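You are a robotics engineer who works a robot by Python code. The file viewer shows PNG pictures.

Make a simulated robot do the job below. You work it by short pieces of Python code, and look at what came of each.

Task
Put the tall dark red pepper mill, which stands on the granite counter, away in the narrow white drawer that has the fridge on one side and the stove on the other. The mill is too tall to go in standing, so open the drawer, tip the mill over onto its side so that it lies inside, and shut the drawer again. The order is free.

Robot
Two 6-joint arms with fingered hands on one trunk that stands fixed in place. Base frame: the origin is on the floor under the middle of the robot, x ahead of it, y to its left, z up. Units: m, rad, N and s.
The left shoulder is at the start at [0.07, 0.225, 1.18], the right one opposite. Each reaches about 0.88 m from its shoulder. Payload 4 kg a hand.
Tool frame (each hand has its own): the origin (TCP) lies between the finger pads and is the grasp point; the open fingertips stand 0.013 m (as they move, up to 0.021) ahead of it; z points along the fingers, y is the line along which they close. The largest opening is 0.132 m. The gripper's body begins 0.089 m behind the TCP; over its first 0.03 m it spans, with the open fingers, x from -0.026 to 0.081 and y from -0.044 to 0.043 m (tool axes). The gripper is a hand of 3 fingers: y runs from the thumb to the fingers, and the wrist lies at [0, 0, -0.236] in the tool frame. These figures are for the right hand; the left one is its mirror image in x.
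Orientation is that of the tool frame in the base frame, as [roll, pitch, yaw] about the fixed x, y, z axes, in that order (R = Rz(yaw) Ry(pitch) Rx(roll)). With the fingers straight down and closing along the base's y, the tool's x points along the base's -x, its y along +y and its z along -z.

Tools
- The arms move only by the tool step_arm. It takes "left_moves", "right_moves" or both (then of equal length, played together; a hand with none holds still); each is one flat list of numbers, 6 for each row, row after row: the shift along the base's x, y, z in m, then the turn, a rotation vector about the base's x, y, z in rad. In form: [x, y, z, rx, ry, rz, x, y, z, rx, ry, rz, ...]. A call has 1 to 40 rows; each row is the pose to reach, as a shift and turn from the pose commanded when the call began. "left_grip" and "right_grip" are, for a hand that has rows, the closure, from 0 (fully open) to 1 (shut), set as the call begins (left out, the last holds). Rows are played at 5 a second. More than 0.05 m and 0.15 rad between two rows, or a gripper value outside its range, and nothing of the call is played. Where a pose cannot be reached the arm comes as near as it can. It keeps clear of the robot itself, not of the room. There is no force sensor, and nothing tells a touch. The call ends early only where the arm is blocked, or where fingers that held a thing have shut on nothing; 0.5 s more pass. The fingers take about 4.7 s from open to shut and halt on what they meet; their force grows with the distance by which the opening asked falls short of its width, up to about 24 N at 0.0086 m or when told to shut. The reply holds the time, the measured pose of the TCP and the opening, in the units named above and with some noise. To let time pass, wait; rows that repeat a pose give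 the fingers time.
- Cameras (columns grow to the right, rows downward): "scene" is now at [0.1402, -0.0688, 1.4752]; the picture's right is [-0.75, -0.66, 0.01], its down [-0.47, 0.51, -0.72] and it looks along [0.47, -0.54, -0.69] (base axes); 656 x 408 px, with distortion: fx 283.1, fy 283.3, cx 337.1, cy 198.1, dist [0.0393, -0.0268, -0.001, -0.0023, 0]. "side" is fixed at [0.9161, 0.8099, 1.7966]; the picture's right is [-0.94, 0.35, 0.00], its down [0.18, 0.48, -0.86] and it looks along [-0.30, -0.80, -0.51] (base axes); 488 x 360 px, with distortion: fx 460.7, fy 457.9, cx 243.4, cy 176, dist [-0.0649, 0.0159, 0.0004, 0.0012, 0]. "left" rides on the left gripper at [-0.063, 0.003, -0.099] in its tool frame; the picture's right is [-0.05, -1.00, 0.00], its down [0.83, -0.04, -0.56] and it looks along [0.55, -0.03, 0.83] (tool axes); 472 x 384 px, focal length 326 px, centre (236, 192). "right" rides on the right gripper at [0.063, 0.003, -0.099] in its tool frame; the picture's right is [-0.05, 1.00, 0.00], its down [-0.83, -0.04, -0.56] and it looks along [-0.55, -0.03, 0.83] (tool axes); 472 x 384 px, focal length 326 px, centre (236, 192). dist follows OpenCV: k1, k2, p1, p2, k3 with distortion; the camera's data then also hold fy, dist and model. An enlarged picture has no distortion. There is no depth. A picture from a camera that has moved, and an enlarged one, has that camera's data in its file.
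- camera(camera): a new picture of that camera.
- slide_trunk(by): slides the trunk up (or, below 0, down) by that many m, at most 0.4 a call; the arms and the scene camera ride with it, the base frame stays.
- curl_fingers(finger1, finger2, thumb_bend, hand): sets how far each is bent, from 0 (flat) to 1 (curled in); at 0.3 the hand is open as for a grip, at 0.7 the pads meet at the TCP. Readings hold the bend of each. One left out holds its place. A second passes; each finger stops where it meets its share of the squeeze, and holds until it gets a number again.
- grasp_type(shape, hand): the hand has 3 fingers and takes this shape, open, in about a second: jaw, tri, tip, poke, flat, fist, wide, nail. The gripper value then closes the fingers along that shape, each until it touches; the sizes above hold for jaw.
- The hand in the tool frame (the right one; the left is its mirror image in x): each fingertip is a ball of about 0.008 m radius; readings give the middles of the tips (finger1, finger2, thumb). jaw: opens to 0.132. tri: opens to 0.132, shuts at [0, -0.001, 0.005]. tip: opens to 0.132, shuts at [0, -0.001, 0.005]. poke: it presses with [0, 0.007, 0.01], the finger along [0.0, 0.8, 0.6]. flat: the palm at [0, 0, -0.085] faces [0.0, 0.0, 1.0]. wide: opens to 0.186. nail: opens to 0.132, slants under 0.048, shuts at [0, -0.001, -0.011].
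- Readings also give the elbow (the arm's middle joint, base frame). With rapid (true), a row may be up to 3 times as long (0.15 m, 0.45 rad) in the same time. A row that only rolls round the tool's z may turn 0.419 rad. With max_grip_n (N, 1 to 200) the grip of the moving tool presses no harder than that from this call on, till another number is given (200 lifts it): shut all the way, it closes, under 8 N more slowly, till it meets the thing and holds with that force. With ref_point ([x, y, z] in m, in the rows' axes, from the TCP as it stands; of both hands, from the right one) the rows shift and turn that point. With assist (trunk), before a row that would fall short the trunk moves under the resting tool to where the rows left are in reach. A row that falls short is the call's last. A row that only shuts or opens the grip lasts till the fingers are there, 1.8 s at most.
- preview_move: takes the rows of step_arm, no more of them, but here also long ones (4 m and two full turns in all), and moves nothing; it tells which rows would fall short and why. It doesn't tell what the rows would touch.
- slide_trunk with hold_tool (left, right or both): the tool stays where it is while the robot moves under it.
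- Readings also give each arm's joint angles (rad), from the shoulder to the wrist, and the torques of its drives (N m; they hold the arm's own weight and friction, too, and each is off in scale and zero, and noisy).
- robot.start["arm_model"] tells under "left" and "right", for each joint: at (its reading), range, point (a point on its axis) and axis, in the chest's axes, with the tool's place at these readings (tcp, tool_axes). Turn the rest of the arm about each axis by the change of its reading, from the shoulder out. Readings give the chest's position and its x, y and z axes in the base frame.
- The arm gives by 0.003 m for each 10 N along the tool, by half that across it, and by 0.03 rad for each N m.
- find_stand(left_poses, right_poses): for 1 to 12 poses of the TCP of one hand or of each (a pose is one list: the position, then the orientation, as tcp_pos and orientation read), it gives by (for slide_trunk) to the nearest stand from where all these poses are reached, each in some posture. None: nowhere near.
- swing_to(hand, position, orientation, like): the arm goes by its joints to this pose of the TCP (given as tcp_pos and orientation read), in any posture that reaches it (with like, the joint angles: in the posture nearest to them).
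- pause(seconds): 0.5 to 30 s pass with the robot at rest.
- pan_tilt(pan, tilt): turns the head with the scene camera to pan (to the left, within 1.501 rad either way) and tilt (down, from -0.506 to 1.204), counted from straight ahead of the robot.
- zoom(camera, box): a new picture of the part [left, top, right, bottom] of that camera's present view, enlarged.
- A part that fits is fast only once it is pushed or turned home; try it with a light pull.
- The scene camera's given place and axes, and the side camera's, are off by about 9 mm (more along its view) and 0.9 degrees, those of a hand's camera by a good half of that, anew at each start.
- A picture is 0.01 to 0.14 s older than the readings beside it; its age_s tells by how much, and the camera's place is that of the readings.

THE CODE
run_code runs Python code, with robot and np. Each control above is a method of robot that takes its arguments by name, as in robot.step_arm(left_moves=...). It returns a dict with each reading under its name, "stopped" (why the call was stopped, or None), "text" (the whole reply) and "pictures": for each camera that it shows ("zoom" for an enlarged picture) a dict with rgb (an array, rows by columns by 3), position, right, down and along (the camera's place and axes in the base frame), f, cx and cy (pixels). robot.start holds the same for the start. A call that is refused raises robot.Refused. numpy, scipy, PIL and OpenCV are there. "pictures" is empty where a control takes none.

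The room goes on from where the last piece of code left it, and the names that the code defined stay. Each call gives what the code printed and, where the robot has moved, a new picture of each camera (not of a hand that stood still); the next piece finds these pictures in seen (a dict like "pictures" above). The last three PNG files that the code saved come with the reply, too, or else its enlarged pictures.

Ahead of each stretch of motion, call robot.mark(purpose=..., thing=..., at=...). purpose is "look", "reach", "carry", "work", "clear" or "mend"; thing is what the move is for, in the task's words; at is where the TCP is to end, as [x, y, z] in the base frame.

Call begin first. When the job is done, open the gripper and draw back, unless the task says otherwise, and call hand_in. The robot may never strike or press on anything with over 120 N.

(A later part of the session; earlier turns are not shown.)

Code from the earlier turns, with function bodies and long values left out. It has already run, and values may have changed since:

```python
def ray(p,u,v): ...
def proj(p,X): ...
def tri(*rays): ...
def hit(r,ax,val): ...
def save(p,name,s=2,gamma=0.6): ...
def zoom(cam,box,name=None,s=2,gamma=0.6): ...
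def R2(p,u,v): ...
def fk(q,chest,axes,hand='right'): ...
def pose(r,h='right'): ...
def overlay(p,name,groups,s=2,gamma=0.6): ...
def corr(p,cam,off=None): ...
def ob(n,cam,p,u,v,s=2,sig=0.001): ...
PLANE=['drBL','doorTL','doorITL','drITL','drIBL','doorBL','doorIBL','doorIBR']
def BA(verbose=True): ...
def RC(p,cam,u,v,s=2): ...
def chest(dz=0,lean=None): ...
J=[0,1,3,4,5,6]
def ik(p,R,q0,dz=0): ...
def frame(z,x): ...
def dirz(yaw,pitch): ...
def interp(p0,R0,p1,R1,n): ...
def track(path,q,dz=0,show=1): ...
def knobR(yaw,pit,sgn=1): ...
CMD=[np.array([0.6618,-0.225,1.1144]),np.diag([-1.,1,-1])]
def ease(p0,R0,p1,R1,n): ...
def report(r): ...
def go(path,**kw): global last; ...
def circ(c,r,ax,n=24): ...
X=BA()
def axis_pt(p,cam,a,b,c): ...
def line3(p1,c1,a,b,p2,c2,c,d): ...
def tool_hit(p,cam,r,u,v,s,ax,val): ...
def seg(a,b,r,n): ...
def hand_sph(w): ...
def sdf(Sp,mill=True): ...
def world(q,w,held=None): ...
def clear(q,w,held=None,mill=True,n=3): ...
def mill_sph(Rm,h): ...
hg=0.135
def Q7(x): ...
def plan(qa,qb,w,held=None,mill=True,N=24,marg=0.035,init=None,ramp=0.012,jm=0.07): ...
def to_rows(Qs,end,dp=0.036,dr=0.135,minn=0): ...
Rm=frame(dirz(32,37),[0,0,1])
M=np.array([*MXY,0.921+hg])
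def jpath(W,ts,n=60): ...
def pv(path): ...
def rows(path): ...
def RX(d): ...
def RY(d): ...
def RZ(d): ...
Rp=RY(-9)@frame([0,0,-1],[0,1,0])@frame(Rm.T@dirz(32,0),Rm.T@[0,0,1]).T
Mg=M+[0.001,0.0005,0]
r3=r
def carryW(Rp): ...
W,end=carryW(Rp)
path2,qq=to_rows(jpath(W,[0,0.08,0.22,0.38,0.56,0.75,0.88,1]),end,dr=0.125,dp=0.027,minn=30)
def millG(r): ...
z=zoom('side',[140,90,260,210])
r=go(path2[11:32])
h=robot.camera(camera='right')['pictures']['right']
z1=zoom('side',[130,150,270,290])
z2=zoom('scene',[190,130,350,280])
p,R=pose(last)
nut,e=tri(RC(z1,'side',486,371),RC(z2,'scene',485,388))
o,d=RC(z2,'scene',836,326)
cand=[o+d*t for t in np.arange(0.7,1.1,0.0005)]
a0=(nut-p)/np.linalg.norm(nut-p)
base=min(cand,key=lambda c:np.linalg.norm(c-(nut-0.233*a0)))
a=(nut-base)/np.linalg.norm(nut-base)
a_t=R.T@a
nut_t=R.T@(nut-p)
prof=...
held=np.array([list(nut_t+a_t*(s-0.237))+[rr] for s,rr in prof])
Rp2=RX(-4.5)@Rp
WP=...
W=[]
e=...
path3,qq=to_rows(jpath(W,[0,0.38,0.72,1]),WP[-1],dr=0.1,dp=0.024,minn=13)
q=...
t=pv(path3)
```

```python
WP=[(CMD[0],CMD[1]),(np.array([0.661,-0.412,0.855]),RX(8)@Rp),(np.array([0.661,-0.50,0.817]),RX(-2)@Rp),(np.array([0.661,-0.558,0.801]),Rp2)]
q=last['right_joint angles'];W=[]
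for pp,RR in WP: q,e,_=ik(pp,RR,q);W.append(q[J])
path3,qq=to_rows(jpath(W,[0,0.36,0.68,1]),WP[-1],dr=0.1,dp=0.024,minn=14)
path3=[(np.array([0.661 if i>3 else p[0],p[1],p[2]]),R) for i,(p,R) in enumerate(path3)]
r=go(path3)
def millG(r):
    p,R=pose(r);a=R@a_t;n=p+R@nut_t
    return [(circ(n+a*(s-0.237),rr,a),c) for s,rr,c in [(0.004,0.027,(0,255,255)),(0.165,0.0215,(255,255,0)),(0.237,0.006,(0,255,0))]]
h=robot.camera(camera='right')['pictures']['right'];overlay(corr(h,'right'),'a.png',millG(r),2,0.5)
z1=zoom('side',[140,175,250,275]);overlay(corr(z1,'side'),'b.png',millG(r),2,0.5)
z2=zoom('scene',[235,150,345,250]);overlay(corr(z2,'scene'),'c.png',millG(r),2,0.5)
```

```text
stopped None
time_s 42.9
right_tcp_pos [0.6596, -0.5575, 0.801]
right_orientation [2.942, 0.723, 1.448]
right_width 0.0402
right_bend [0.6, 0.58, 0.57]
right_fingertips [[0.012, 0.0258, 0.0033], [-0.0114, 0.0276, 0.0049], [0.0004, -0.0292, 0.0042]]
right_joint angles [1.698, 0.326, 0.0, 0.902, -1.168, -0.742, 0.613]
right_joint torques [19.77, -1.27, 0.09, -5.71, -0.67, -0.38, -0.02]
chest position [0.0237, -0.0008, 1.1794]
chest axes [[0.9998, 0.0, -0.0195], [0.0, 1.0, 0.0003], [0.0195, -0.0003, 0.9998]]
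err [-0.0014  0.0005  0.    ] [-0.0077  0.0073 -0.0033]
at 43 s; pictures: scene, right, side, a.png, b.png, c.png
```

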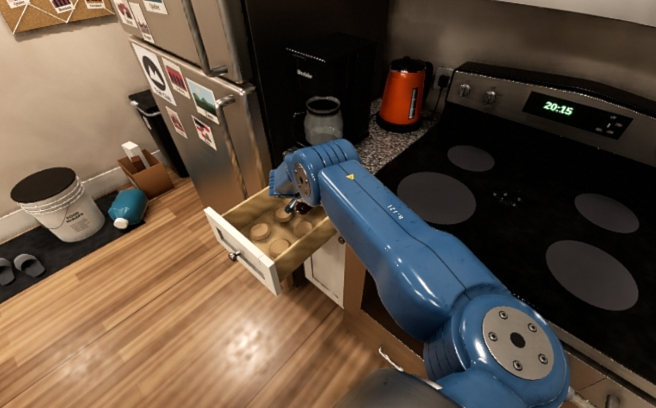

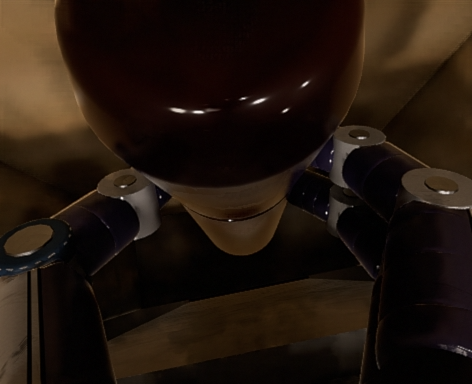

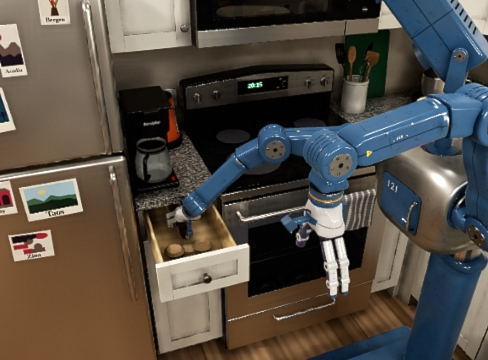

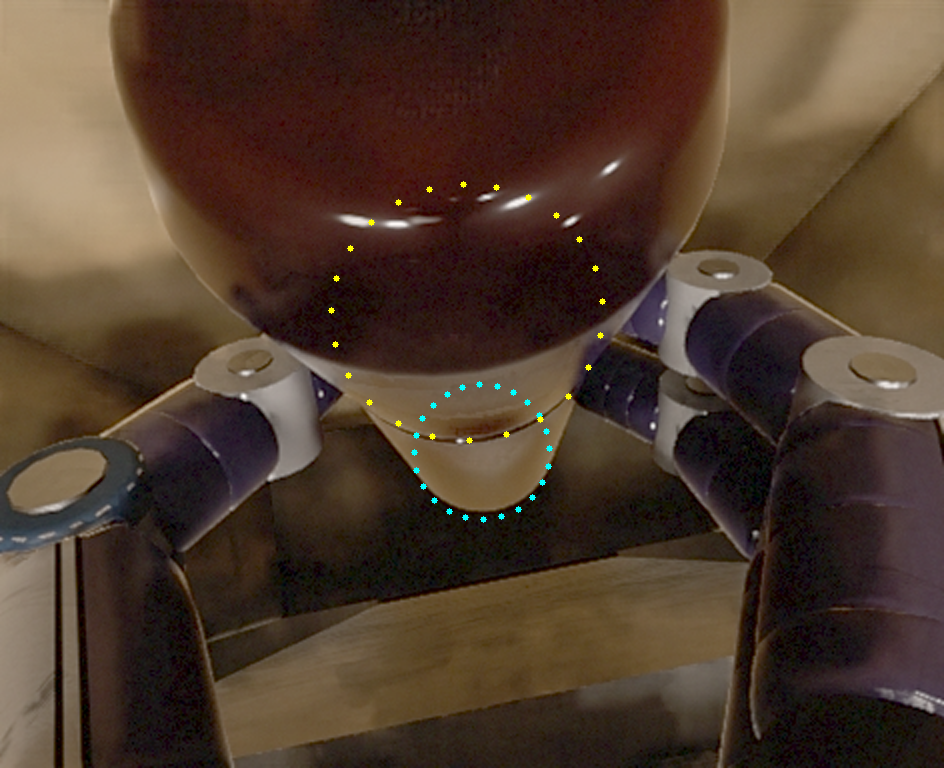

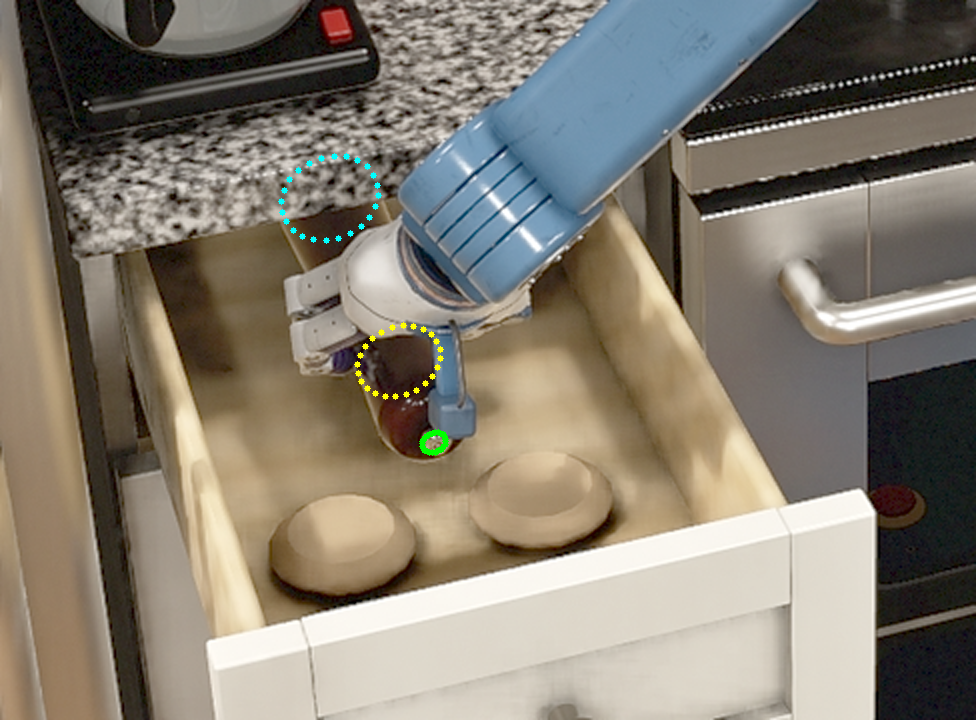

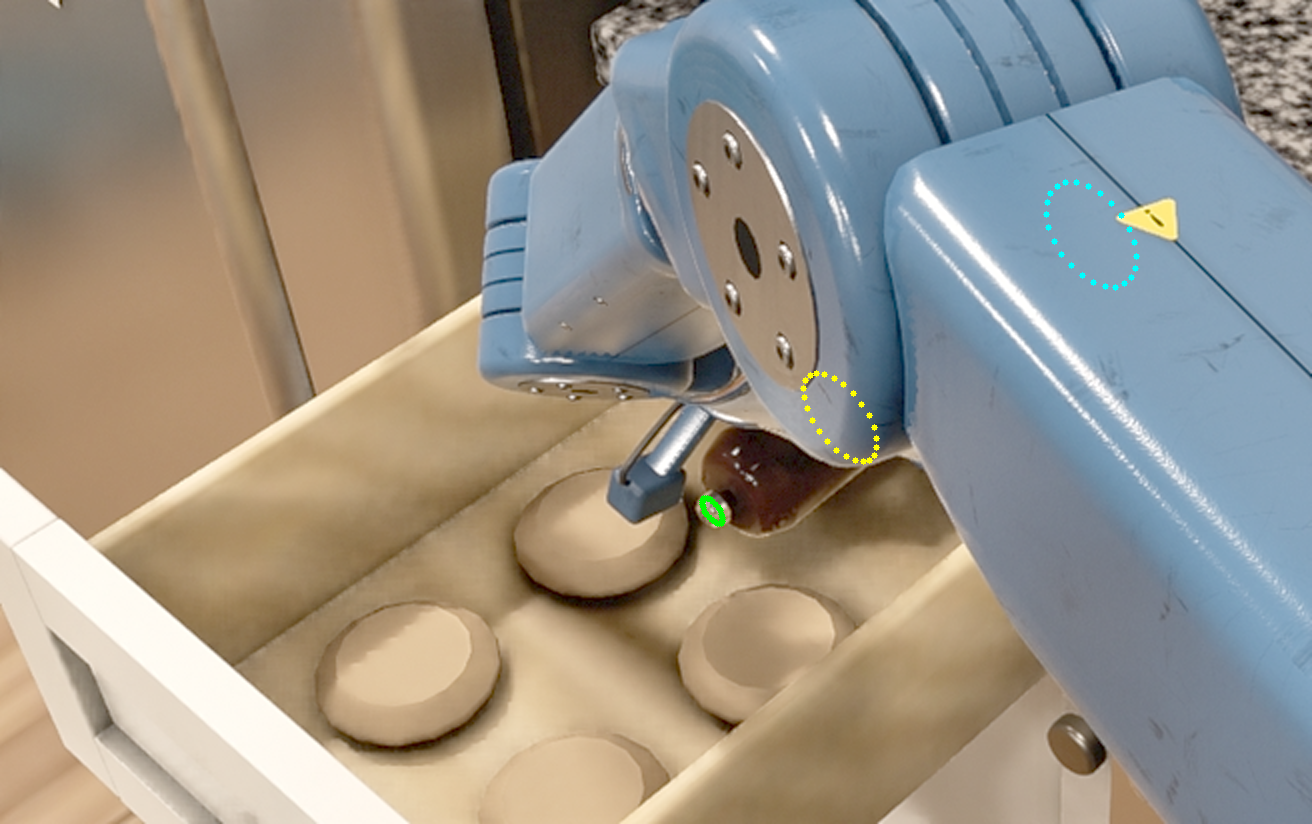

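```python
print([hit(RC(h,'right',*uv),0,0.771) for uv in [(944,88),(775,255)]],[hit(RC(h,'right',*uv),0,0.543) for uv in [(0,325),(130,393)]])
print(line3(h,'right',(944,88),(775,255),z2,'scene',(235,665),(610,408)))
print(line3(h,'right',(0,325),(130,393),z1,'side',(692,522),(570,280)))
print('back',hit(RC(h,'right',345,428),2,0.76))
print([hit(RC(z2,'scene',*uv),2,0.766) for uv in [(601,533),(408,673)]],[hit(RC(z1,'side',*uv),2,0.766) for uv in [(343,544),(541,500)]])
```

```text
[array([ 0.771 , -0.5584,  0.7618]), array([ 0.771 , -0.6449,  0.7599])] [array([ 0.543 , -0.5882,  0.7599]), array([ 0.543 , -0.6495,  0.7631])]
[array([ 0.7541, -0.294 ,  0.7784]), array([ 0.7642, -0.4917,  0.7676])]
[array([ 0.5403, -0.4187,  0.749 ]), array([ 0.5434, -0.6239,  0.7621])]
back [ 0.5894 -0.7815  0.76  ]
[array([ 0.7116, -0.4406,  0.766 ]), array([ 0.711 , -0.3408,  0.766 ])] [array([ 0.7114, -0.442 ,  0.766 ]), array([ 0.6115, -0.4411,  0.766 ])]
at 43 s; pictures: none, as the robot has not moved
```

```python
PL=np.array([0.6615,-0.559,0.7845])
r=go(ease(*CMD,PL,Rp2,5))
h4=robot.camera(camera='right')['pictures']['right'];overlay(corr(h4,'right'),'a.png',millG(r),2,0.5)
z1=zoom('side',[140,175,250,275]);overlay(corr(z1,'side'),'b.png',millG(r),2,0.5)
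z2=zoom('scene',[260,185,330,245]);overlay(corr(z2,'scene'),'c.png',millG(r),2,0.5)
```

```text
stopped None
time_s 44.2
right_tcp_pos [0.6585, -0.5582, 0.7851]
right_orientation [2.942, 0.726, 1.447]
right_width 0.0406
right_bend [0.59, 0.58, 0.57]
right_fingertips [[0.012, 0.0258, 0.0033], [-0.0114, 0.0276, 0.0049], [0.0004, -0.0292, 0.0042]]
right_joint angles [1.644, 0.321, 0.0, 0.852, -1.15, -0.733, 0.607]
right_joint torques [19.58, -0.87, 0.01, -5.35, -0.64, -0.38, 0.1]
chest position [0.0237, -0.0006, 1.1794]
chest axes [[0.9998, 0.0, -0.0195], [0.0, 1.0, 0.0002], [0.0195, -0.0002, 0.9998]]
err [-0.003   0.0008  0.0006] [-0.0106  0.0077 -0.0044]
at 44 s; pictures: scene, right, side, a.png, b.png, c.png
```

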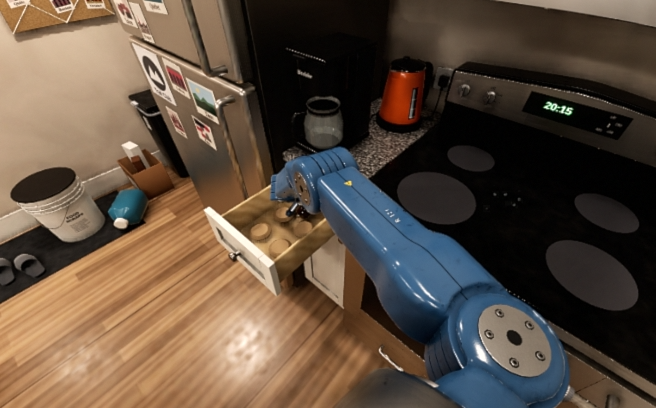

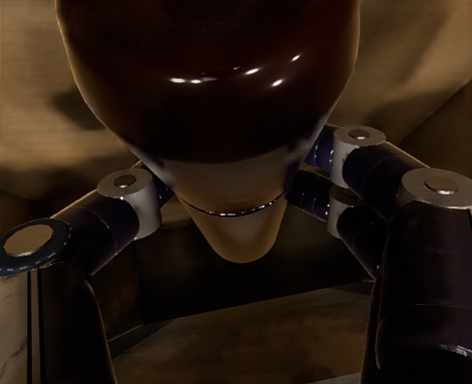

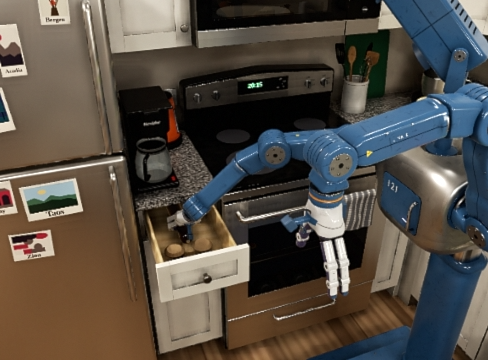

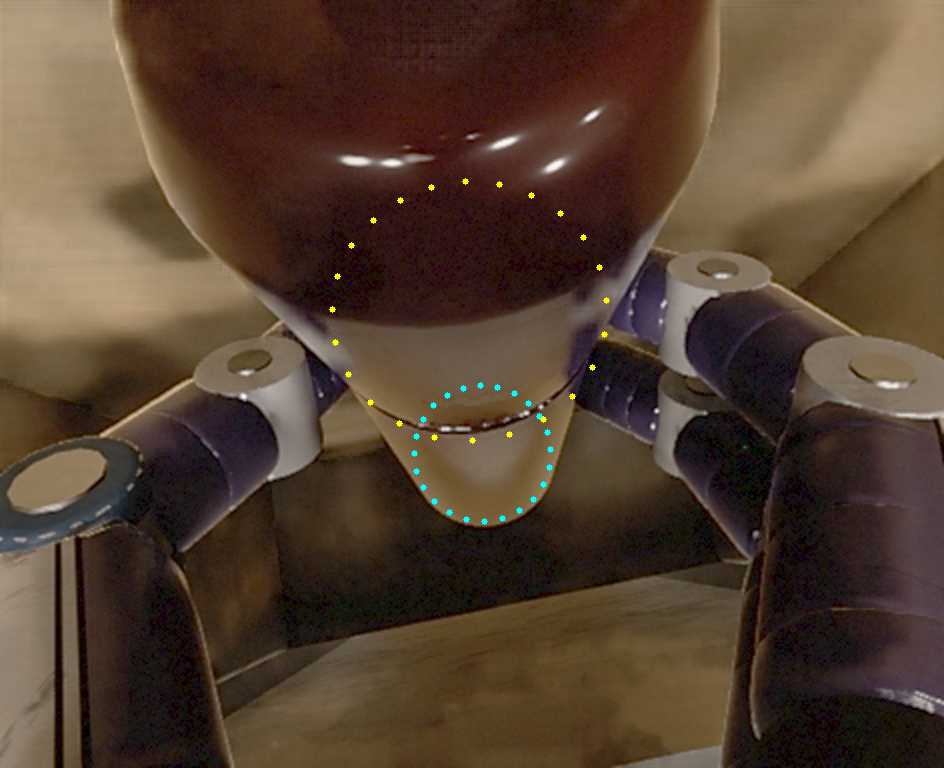

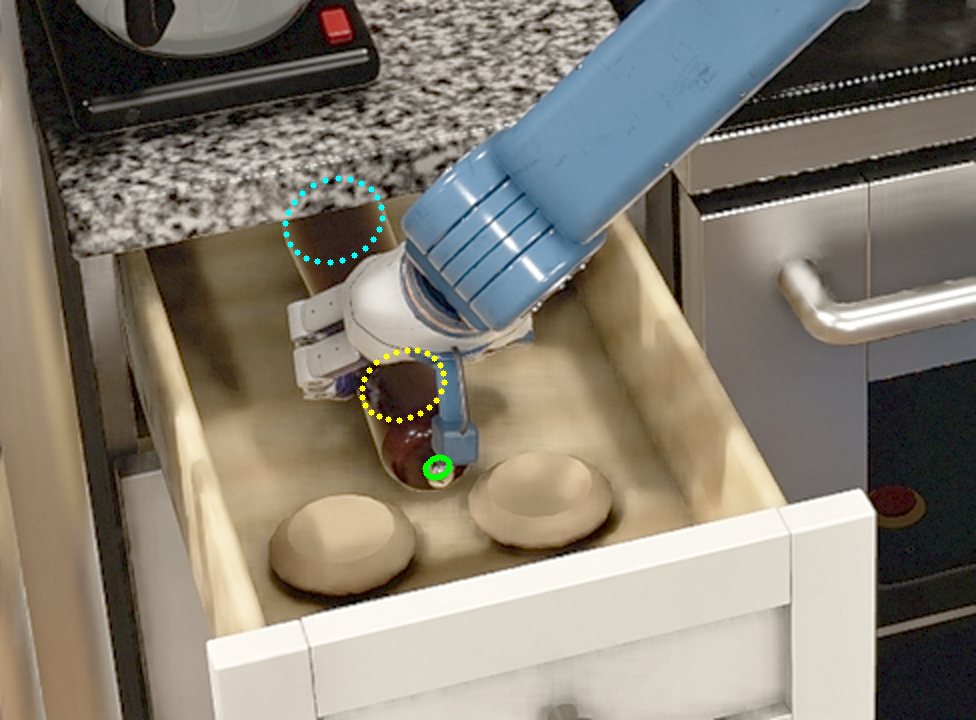

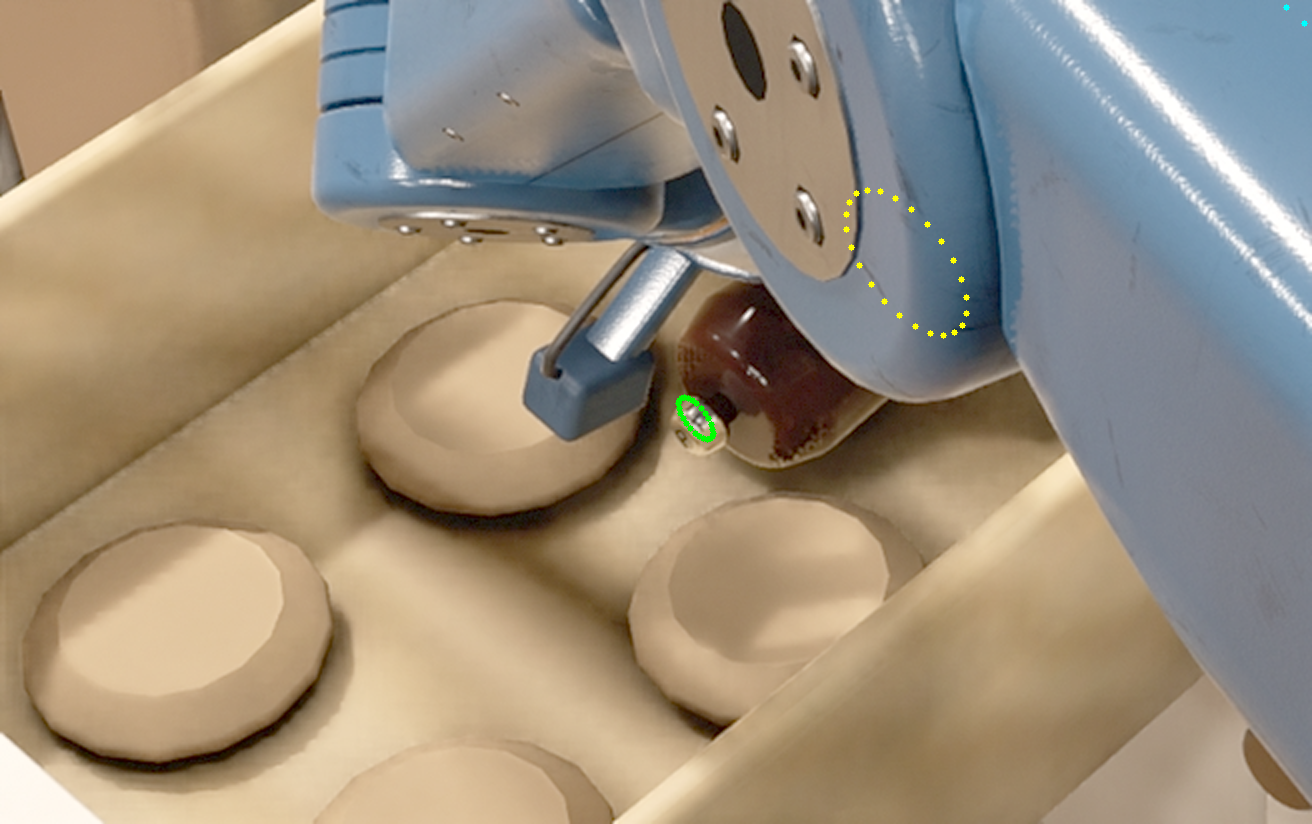

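```python
robot.mark(purpose='clear',thing='dark red pepper mill',at=[0.665,-0.43,0.925])
r=go([(PL,Rp2)],right_grip=0.47)
Rc=frame(dirz(20,42),[0,0,-1]);PU=np.array([0.73,-0.205,0.825])
WP=[(PL,Rp2),(PL+[-0.003,0.04,0.05],Rp2),(np.array([0.668,-0.43,0.925]),frame(dirz(14,46),[0,0,-1])),(np.array([0.705,-0.28,0.945]),frame(dirz(18,45),[0,0,-1])),(np.array([0.724,-0.203,0.9]),frame(dirz(20,44),[0,0,-1])),(PU,Rc)]
q=last['right_joint angles'];W=[]
for pp,RR in WP: q,e,_=ik(pp,RR,q);W.append(q[J]);print(q[J].round(2),round(e,4))
path4,qq=to_rows(jpath(W,[0,0.16,0.38,0.62,0.82,1]),WP[-1],dr=0.1,dp=0.034,minn=18)
for i,((pp,RR),q) in enumerate(zip(path4,qq)): print(pp.round(3),q[J].round(2),clear(q,0.07 if i<8 else max(0,0.07-0.0056*(i-7)),None,False,n=3))
print(pv(path4+[(PU+[0,-0.17,0],Rc),(PU+[0,-0.35,0],Rc)]))
q,e,_=ik(PU+[0,-0.35,0],Rc,q);print(q,clear(q,0,None,False,5))
z1=zoom('side',[140,175,250,275],'b.png')
```

```text
stopped None
time_s 45.4
right_tcp_pos [0.6589, -0.558, 0.7855]
right_orientation [2.942, 0.726, 1.447]
right_width 0.0705
right_bend [0.49, 0.49, 0.48]
right_fingertips [[0.0125, 0.0432, 0.0047], [-0.0122, 0.0435, 0.0056], [-0.0009, -0.0446, 0.0042]]
right_joint angles [1.646, 0.321, 0.0, 0.853, -1.152, -0.733, 0.609]
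right_joint torques [18.52, -0.71, 0.07, -4.9, -0.27, -0.19, 0.09]
chest position [0.0234, -0.0005, 1.1794]
chest axes [[0.9998, 0.0, -0.0192], [0.0, 1.0, 0.0], [0.0192, 0.0, 0.9998]]
err [-0.0026  0.001   0.001 ] [-0.0106  0.0077 -0.0044]
[ 1.64  0.32  0.84 -1.14 -0.72  0.59] 0.0
[ 1.84  0.28  1.08 -1.22 -0.77  0.71] 0.0
[ 2.09  0.11  1.31 -1.16 -0.86  0.5 ] 0.0
[ 2.04 -0.21  1.12 -0.86 -0.99  0.41] 0.0
[ 1.81 -0.33  0.81 -0.83 -1.12  0.41] 0.0
[ 1.5  -0.3   0.46 -0.95 -1.2   0.4 ] 0.0
[ 0.659 -0.548  0.8  ] [ 1.71  0.32  0.93 -1.18 -0.74  0.66] [('floor', 0.022), ('counter', 0.024), ('wallR', 0.037)]
[ 0.658 -0.534  0.817] [ 1.78  0.3   1.02 -1.21 -0.75  0.7 ] [('counter', 0.023), ('wallR', 0.037), ('floor', 0.039)]
[ 0.659 -0.518  0.836] [ 1.85  0.28  1.09 -1.22 -0.77  0.71] [('counter', 0.023), ('wallR', 0.038), ('wallL', 0.048)]
[ 0.661 -0.498  0.86 ] [ 1.92  0.25  1.16 -1.21 -0.79  0.68] [('counter', 0.029), ('wallL', 0.048), ('wallR', 0.048)]
[ 0.664 -0.476  0.885] [ 1.99  0.21  1.23 -1.2  -0.81  0.62] [('counter', 0.049), ('wallL', 0.056), ('wallR', 0.067)]
[ 0.666 -0.454  0.909] [ 2.06  0.17  1.28 -1.18 -0.83  0.56] [('counter', 0.068), ('wallL', 0.069), ('front', 0.073)]
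[ 0.668 -0.432  0.924] [ 2.09  0.11  1.31 -1.16 -0.85  0.51] [('front', 0.07), ('wallL', 0.076), ('counter', 0.087)]
[ 0.672 -0.407  0.929] [ 2.09  0.05  1.3  -1.11 -0.88  0.48] [('front', 0.065), ('wallL', 0.076), ('wallR', 0.104)]
[ 0.68  -0.375  0.934] [ 2.08 -0.03  1.26 -1.04 -0.91  0.45] [('front', 0.063), ('wallL', 0.077), ('wallR', 0.116)]
[ 0.688 -0.343  0.937] [ 2.07 -0.09  1.22 -0.97 -0.93  0.43] [('front', 0.064), ('wallL', 0.077), ('wallR', 0.125)]
[ 0.695 -0.31   0.94 ] [ 2.06 -0.16  1.18 -0.9  -0.96  0.42] [('front', 0.049), ('wallL', 0.077), ('knob', 0.123)]
[ 0.705 -0.281  0.945] [ 2.04 -0.21  1.12 -0.86 -0.99  0.41] [('front', 0.04), ('wallL', 0.078), ('knob', 0.12)]
[ 0.713 -0.257  0.944] [ 2.   -0.26  1.05 -0.85 -1.03  0.41] [('front', 0.039), ('wallL', 0.076), ('knob', 0.112)]
[ 0.719 -0.233  0.932] [ 1.94 -0.3   0.97 -0.84 -1.06  0.41] [('front', 0.031), ('wallL', 0.072), ('knob', 0.097)]
[ 0.722 -0.212  0.913] [ 1.87 -0.32  0.87 -0.83 -1.1   0.41] [('front', 0.021), ('wallL', 0.072), ('knob', 0.081)]
[ 0.725 -0.201  0.894] [ 1.79 -0.33  0.78 -0.83 -1.13  0.41] [('front', 0.019), ('wallL', 0.065), ('knob', 0.066)]
[ 0.728 -0.196  0.874] [ 1.71 -0.33  0.68 -0.86 -1.16  0.4 ] [('front', 0.024), ('knob', 0.053), ('wallL', 0.057)]
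[ 0.73  -0.196  0.851] [ 1.61 -0.32  0.57 -0.9  -1.18  0.4 ] [('front', 0.025), ('knob', 0.039), ('wallL', 0.052)]
[ 0.73  -0.205  0.825] [ 1.5  -0.3   0.46 -0.95 -1.2   0.4 ] [('front', 0.017), ('knob', 0.021), ('wallL', 0.044)]
right hand would fall short: row 18, 19, 21 (row 18: the arm is stretched; short by 0.012 m and 0.0 rad; the last pose is in reach with the trunk moved by -0.05 m; with assist the robot looks for a place from which the rows are in reach)
[ 1.5551  0.2753  0.      0.5636 -1.0865 -0.74    0.1359] [('wallL', 0.003), ('counter', 0.014), ('rail', 0.029), ('floor', 0.046), ('discs', 0.053)]
at 45 s; pictures: scene, right, side, b.png
```

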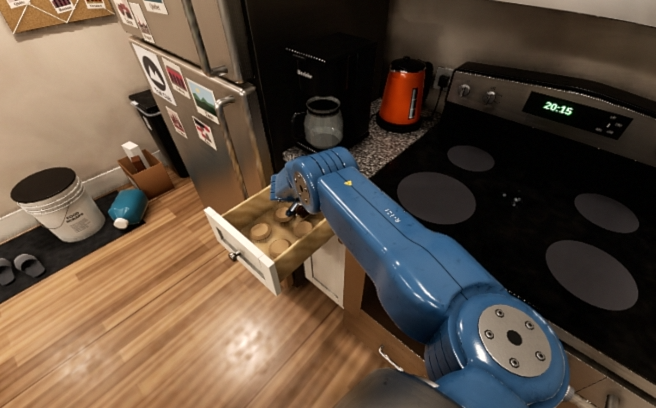

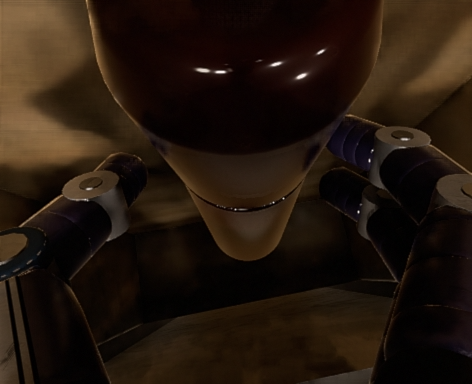

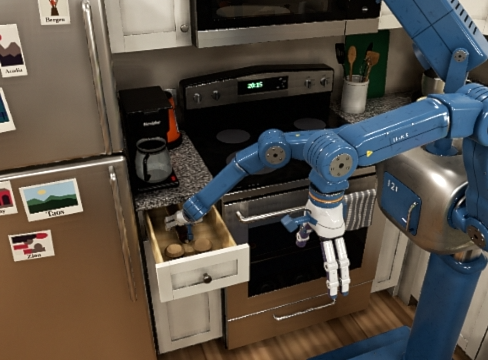

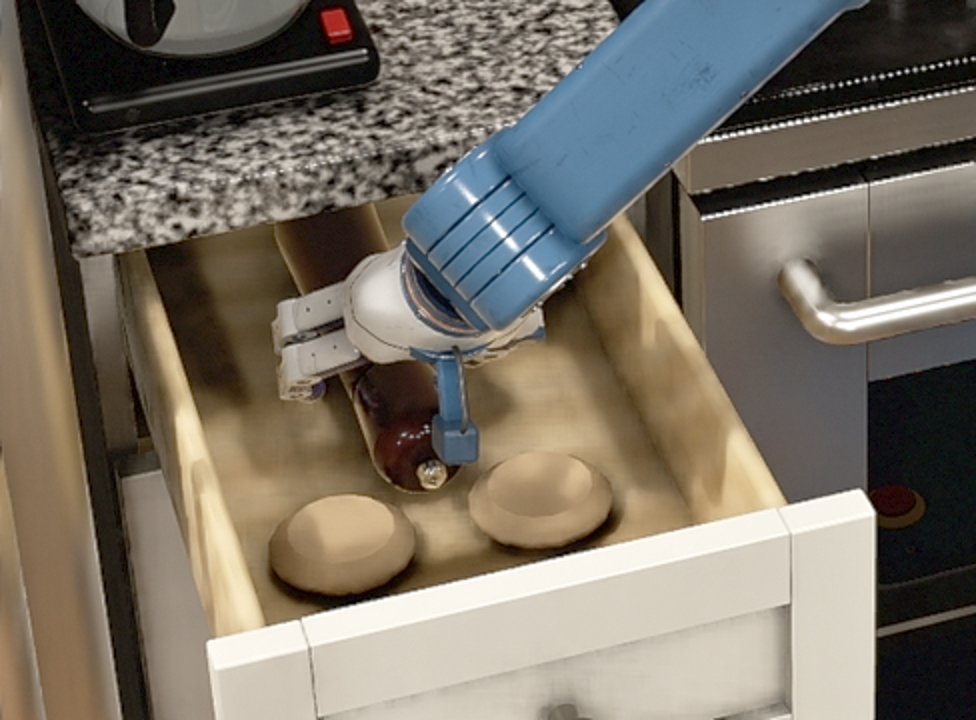

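```python
for x,z,yaw,pit in [(0.715,0.822,22,42),(0.72,0.822,26,41),(0.712,0.822,22,40),(0.72,0.822,28,39)]:
    Rc=frame(dirz(yaw,pit),[0,0,-1]);PU=np.array([x,-0.205,z])
    q,e,_=ik(PU,Rc,[1.5,-.3,0,.6,-1,-1.2,.4]);q1,e1,_=ik(PU+[0,-0.018,0],Rc,q);q2,e2,_=ik(PU+[0,-0.35,0],Rc,q)
    print(x,yaw,pit,q[J].round(2),clear(q1,0,None,False,2),q2[J].round(2),[c for c in clear(q2,0,None,False,5) if c[0] in('counter','fridge')])
    H=hand_sph(0);d=(H[:,:3]@Rc.T)[:,1]-H[:,3];print('  lead',H[np.argsort(d)[:3]].round(3).tolist(),np.sort(d)[:3])
```

```text
0.715 22 42 [ 1.63 -0.32  0.74 -0.98 -1.08  0.52] [('front', -0.001), ('knob', 0.007)] [ 1.66  0.3   0.79 -1.27 -0.67  0.3 ] [('counter', 0.014)]
  lead [[-0.012, 0.008, 0.005, 0.008], [0.0, -0.008, 0.004, 0.009], [0.0, -0.015, -0.007, 0.009]] [-0.0159 -0.0149 -0.01  ]
0.72 26 41 [ 1.66 -0.33  0.81 -1.04 -1.02  0.54] [('front', -0.0), ('knob', 0.009)] [ 1.67  0.31  0.84 -1.38 -0.61  0.35] [('counter', 0.013)]
  lead [[0.0, -0.008, 0.004, 0.009], [-0.012, 0.008, 0.005, 0.008], [0.0, -0.015, -0.007, 0.009]] [-0.0154 -0.015  -0.0111]
0.712 22 40 [ 1.63 -0.33  0.75 -1.02 -1.1   0.56] [('front', -0.001), ('knob', 0.005)] [ 1.66  0.29  0.83 -1.36 -0.67  0.4 ] [('counter', 0.017)]
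  lead [[-0.012, 0.008, 0.005, 0.008], [0.0, -0.008, 0.004, 0.009], [0.0, -0.015, -0.007, 0.009]] [-0.0157 -0.015  -0.0099]
0.72 28 39 [ 1.67 -0.33  0.85 -1.1  -1.    0.58] [('front', -0.001), ('knob', 0.008)] [ 1.69  0.31  0.89 -1.52 -0.6   0.46] [('counter', 0.014)]
  lead [[0.0, -0.008, 0.004, 0.009], [-0.012, 0.008, 0.005, 0.008], [0.0, -0.015, -0.007, 0.009]] [-0.0157 -0.0143 -0.0115]
at 45 s; pictures: none, as the robot has not moved
```

```python
Rc=frame(dirz(24,40),[0,0,-1]);PU=np.array([0.722,-0.208,0.821])
WP=[(PL,Rp2),(PL+[0.003,0.04,0.05],Rp2),(np.array([0.67,-0.43,0.925]),frame(dirz(15,45),[0,0,-1])),(np.array([0.703,-0.28,0.945]),frame(dirz(20,44),[0,0,-1])),(np.array([0.72,-0.203,0.9]),frame(dirz(22,43),[0,0,-1])),(PU,Rc)]
q=last['right_joint angles'];W=[]
for pp,RR in WP: q,e,_=ik(pp,RR,q);W.append(q[J])
path4,qq=to_rows(jpath(W,[0,0.16,0.38,0.62,0.82,1]),WP[-1],dr=0.1,dp=0.034,minn=19)
print([clear(q,0.07 if i<8 else max(0,0.07-0.0056*(i-7)),None,False,n=1)[0] for i,q in enumerate(qq)])
t=pv(path4+[(PU+[0,-0.17,0],Rc),(PU+[0,-0.352,0],Rc)]);print(t);assert t.startswith('every')
r=go(path4[:6]);assert not r['stopped']
robot.mark(purpose='reach',thing='front of the narrow white drawer',at=PU.tolist())
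r=go(path4[6:],right_grip=1.0)
z1=zoom('side',[130,175,270,310],'a.png')
z2=zoom('scene',[190,150,360,300],'b.png')
```

```text
[('floor', 0.021), ('counter', 0.021), ('counter', 0.024), ('counter', 0.029), ('counter', 0.044), ('counter', 0.063), ('front', 0.069), ('front', 0.064), ('front', 0.06), ('front', 0.062), ('front', 0.053), ('front', 0.041), ('front', 0.042), ('front', 0.038), ('front', 0.032), ('front', 0.021), ('front', 0.02), ('front', 0.023), ('front', 0.022), ('knob', 0.011)]
every row is in reach
stopped None
time_s 47.2
right_tcp_pos [0.6651, -0.4577, 0.9023]
right_orientation [3.068, 0.751, 1.685]
right_width 0.0698
right_bend [0.49, 0.49, 0.49]
right_fingertips [[0.0125, 0.0432, 0.0047], [-0.0122, 0.0435, 0.0056], [0.0011, -0.0439, 0.0044]]
right_joint angles [2.033, 0.168, 0.0, 1.265, -1.189, -0.834, 0.585]
right_joint torques [18.0, -0.91, -0.11, -4.64, -0.25, -0.42, -0.03]
chest position [0.023, -0.0009, 1.1799]
chest axes [[0.9998, 0.0, -0.0195], [0.0, 1.0, 0.0005], [0.0195, -0.0005, 0.9998]]
err [-0.0013  0.001   0.0012] [-0.0088  0.0077 -0.0025]
stopped None
time_s 50.6
right_tcp_pos [0.7201, -0.2086, 0.8214]
right_orientation [-3.129, 0.884, 1.989]
right_width 0.0001
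right_bend [0.72, 0.72, 0.7]
right_fingertips [[0.0126, 0.0029, 0.0033], [-0.0121, 0.0034, 0.0051], [-0.0003, -0.0012, 0.0023]]
right_joint angles [1.592, -0.321, 0.0, 0.691, -1.044, -1.103, 0.522]
right_joint torques [18.7, -0.68, -0.15, -4.94, -0.55, -0.32, 0.17]
chest position [0.0231, -0.0003, 1.1797]
chest axes [[0.9998, 0.0, -0.019], [0.0, 1.0, -0.0001], [0.019, 0.0001, 0.9998]]
err [-0.0019 -0.0006  0.0004] [-0.0136  0.0027 -0.0104]
at 51 s; pictures: scene, right, side, a.png, b.png
```

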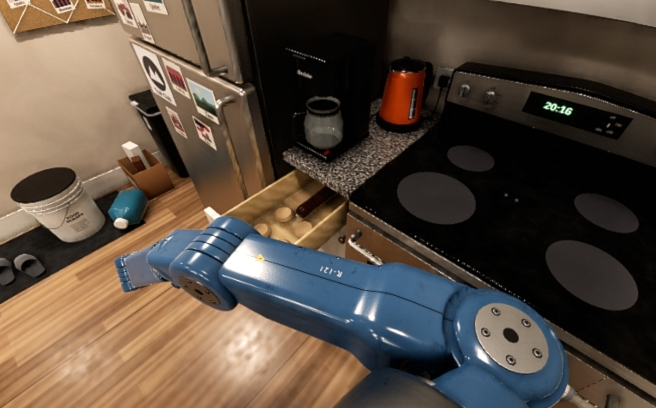

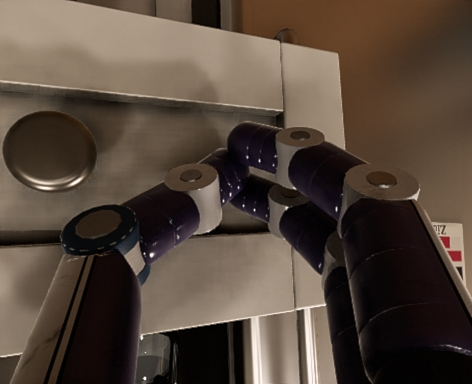

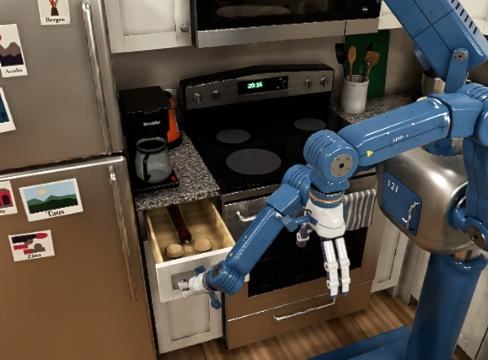

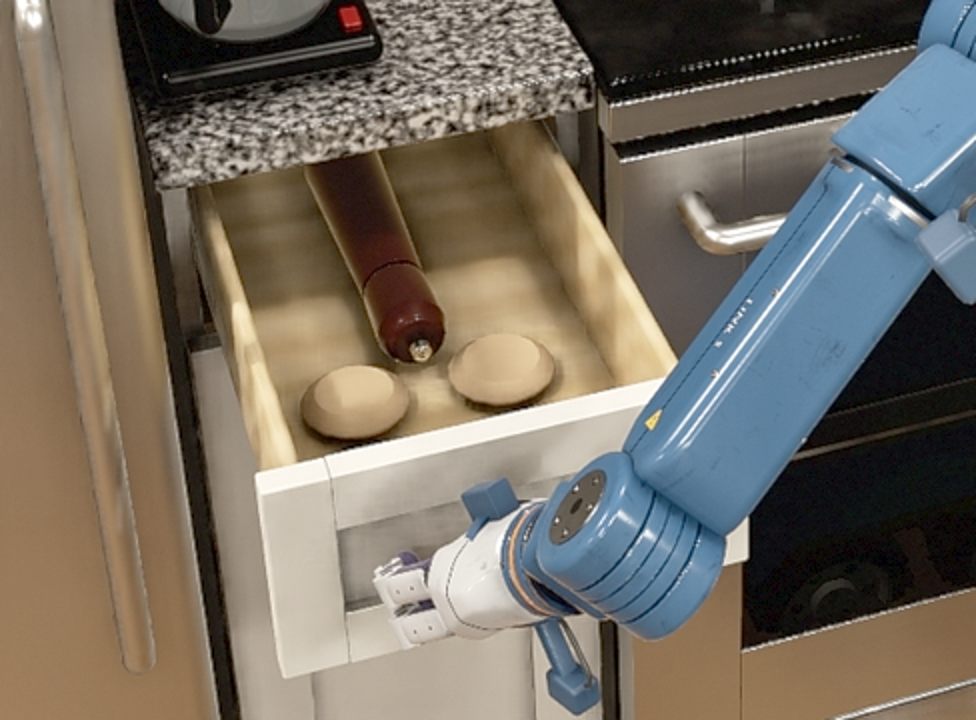

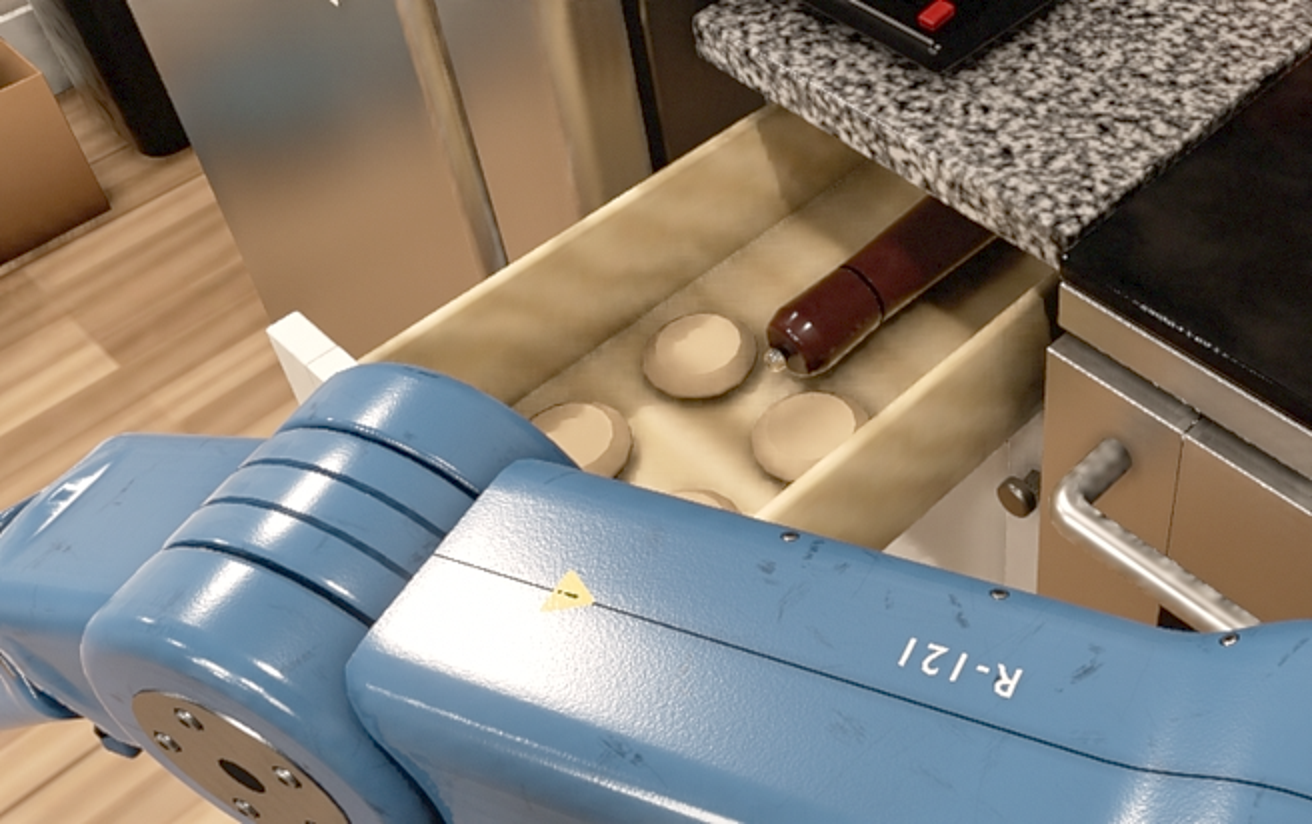

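```python
robot.mark(purpose='work',thing='push the narrow white drawer shut',at=[0.722,-0.556,0.821])
steps=np.array([6,8,9,12,16,20,23,25,26,26,26,26,25,23,20,16,13,9,6,4])/1000;print(steps.sum())
r=go([(PU+[0,-d,0],Rc) for d in np.cumsum(steps)])
z1=zoom('side',[125,170,245,260]);overlay(corr(z1,'side'),'a.png',[([X[n] for n in PLANE+['knob']],(255,0,0))])
h=robot.camera(camera='right')['pictures']['right'];overlay(corr(h,'right'),'b.png',[([X[n] for n in PLANE+['knob']],(255,0,0))],3)
```

```text
0.339
stopped None
time_s 55.2
right_tcp_pos [0.722, -0.5464, 0.8227]
right_orientation [-3.13, 0.876, 1.993]
right_width 0.0001
right_bend [0.71, 0.71, 0.7]
right_fingertips [[0.0112, 0.0068, 0.0048], [-0.0121, 0.0046, 0.0058], [-0.0005, -0.0037, 0.0026]]
right_joint angles [1.649, 0.278, 0.0, 0.805, -1.356, -0.668, 0.372]
right_joint torques [18.92, 1.81, -0.22, -5.5, -0.63, -0.73, 0.08]
chest position [0.0234, -0.0001, 1.1797]
chest axes [[0.9998, 0.0, -0.0193], [0.0, 1.0, -0.0003], [0.0193, 0.0003, 0.9998]]
err [0.     0.0006 0.0017] [-0.0061  0.0054 -0.0056]
at 55 s; pictures: scene, right, side, a.png, b.png
```

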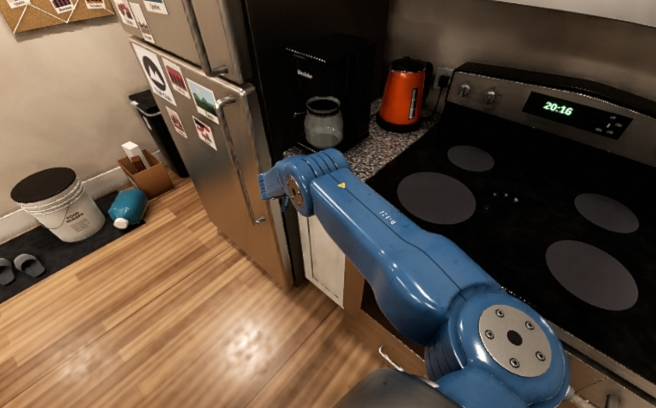

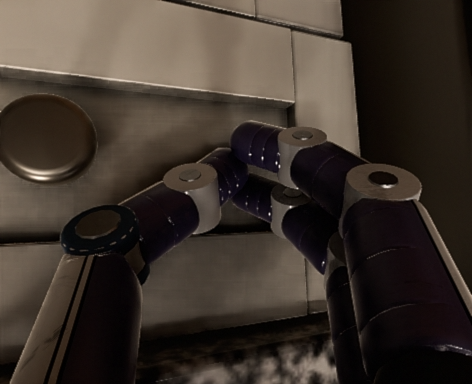

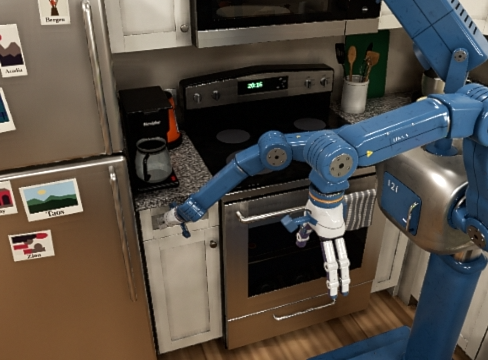

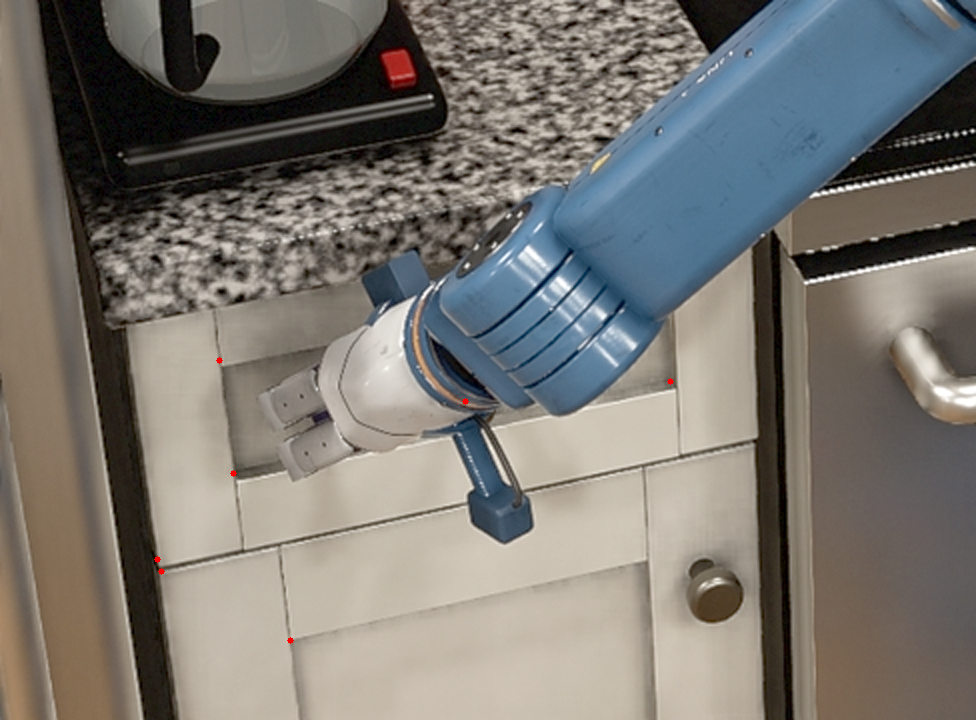

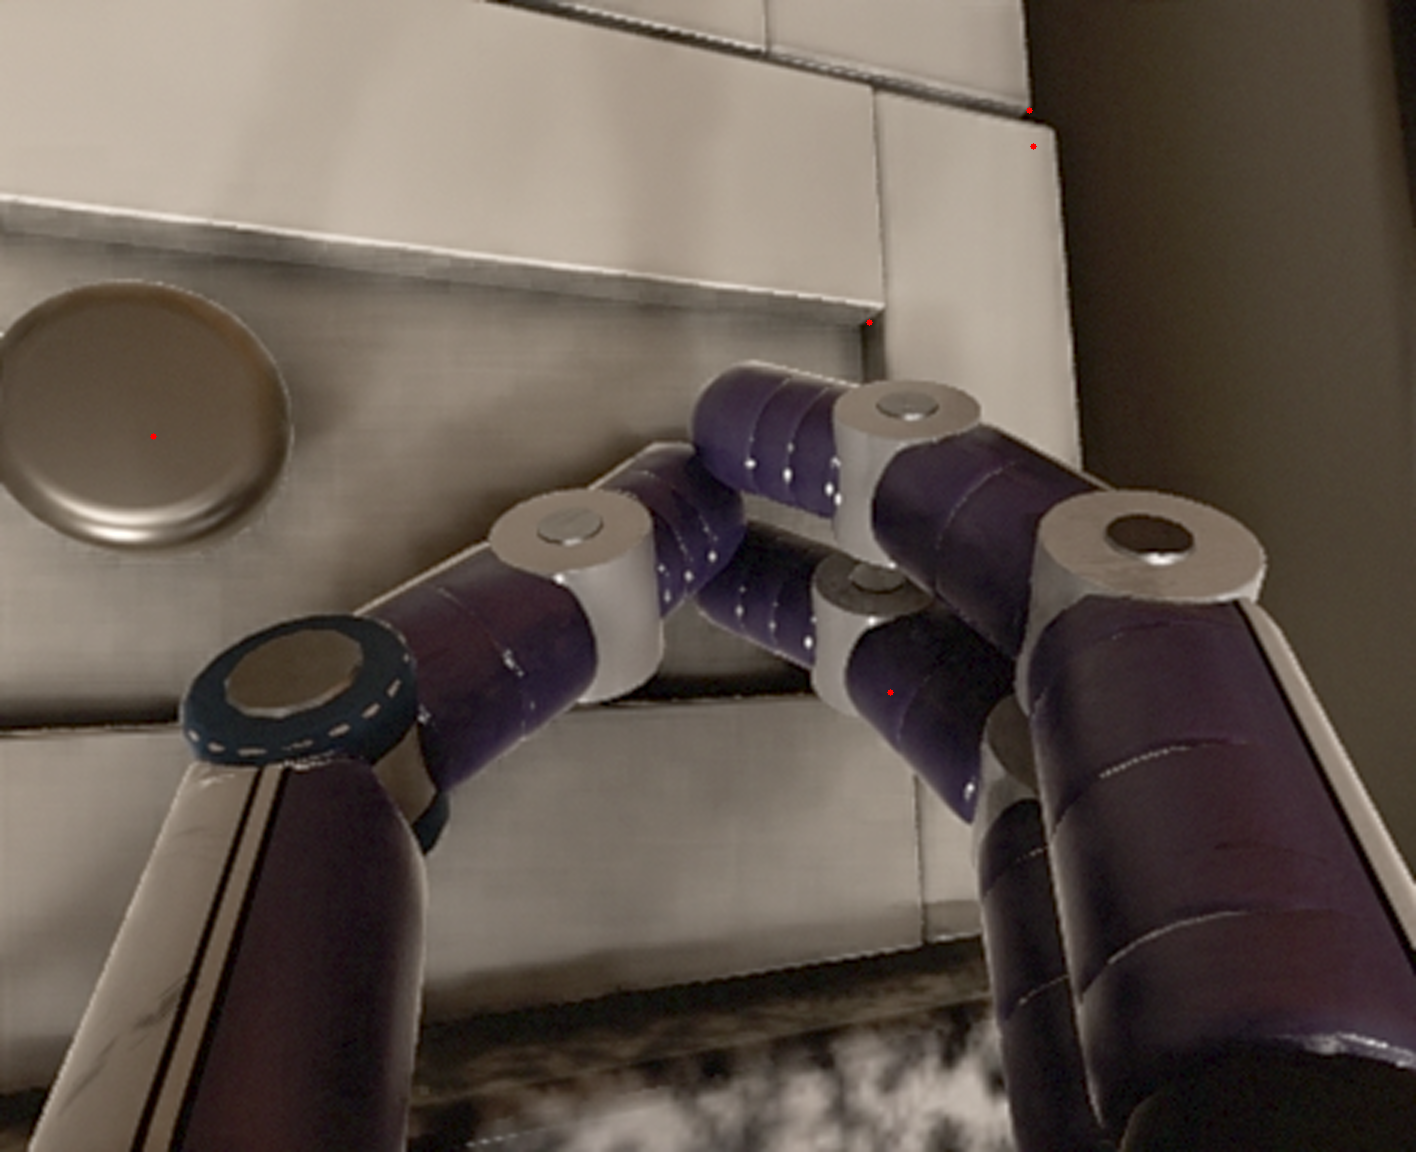

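```python
gaps=[]
for n,uv in [('drIBL',(237,481)),('drITL',(222,368)),('drIBR',(674,389))]:
    gaps.append(hit(RC(z1,'side',*uv),2,X[n][2])[1]-X[n][1])
print(gaps);g=float(np.mean(gaps));assert 0.003<g<0.012
r=go(interp(*CMD,CMD[0]+[0,-g-0.002,0],Rc,4))
z1=zoom('side',[125,170,245,260]);overlay(corr(z1,'side'),'a.png',[([X[n] for n in PLANE+['knob']],(255,0,0))])
h=robot.camera(camera='right')['pictures']['right'];overlay(corr(h,'right'),'b.png',[([X[n] for n in PLANE+['knob']],(255,0,0))],2)
```

```text
[np.float64(0.005873223635277314), np.float64(0.00659196055526079), np.float64(0.006297290464277516)]
stopped None
time_s 56.4
right_tcp_pos [0.7216, -0.5525, 0.821]
right_orientation [-3.132, 0.878, 1.993]
right_width 0.0001
right_bend [0.71, 0.72, 0.7]
right_fingertips [[0.0112, 0.0068, 0.0048], [-0.0121, 0.0046, 0.0058], [-0.0005, -0.0037, 0.0026]]
right_joint angles [1.635, 0.286, 0.0, 0.778, -1.342, -0.66, 0.349]
right_joint torques [18.81, 5.05, 0.08, -6.08, -0.91, -1.21, 0.1]
chest position [0.0228, 0.0018, 1.1789]
chest axes [[0.9998, 0.0, -0.0191], [-0.0001, 1.0, -0.0012], [0.0191, 0.0012, 0.9998]]
err [-0.0004  0.0028  0.    ] [-0.0074  0.0034 -0.004 ]
at 56 s; pictures: scene, right, side, a.png, b.png
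```

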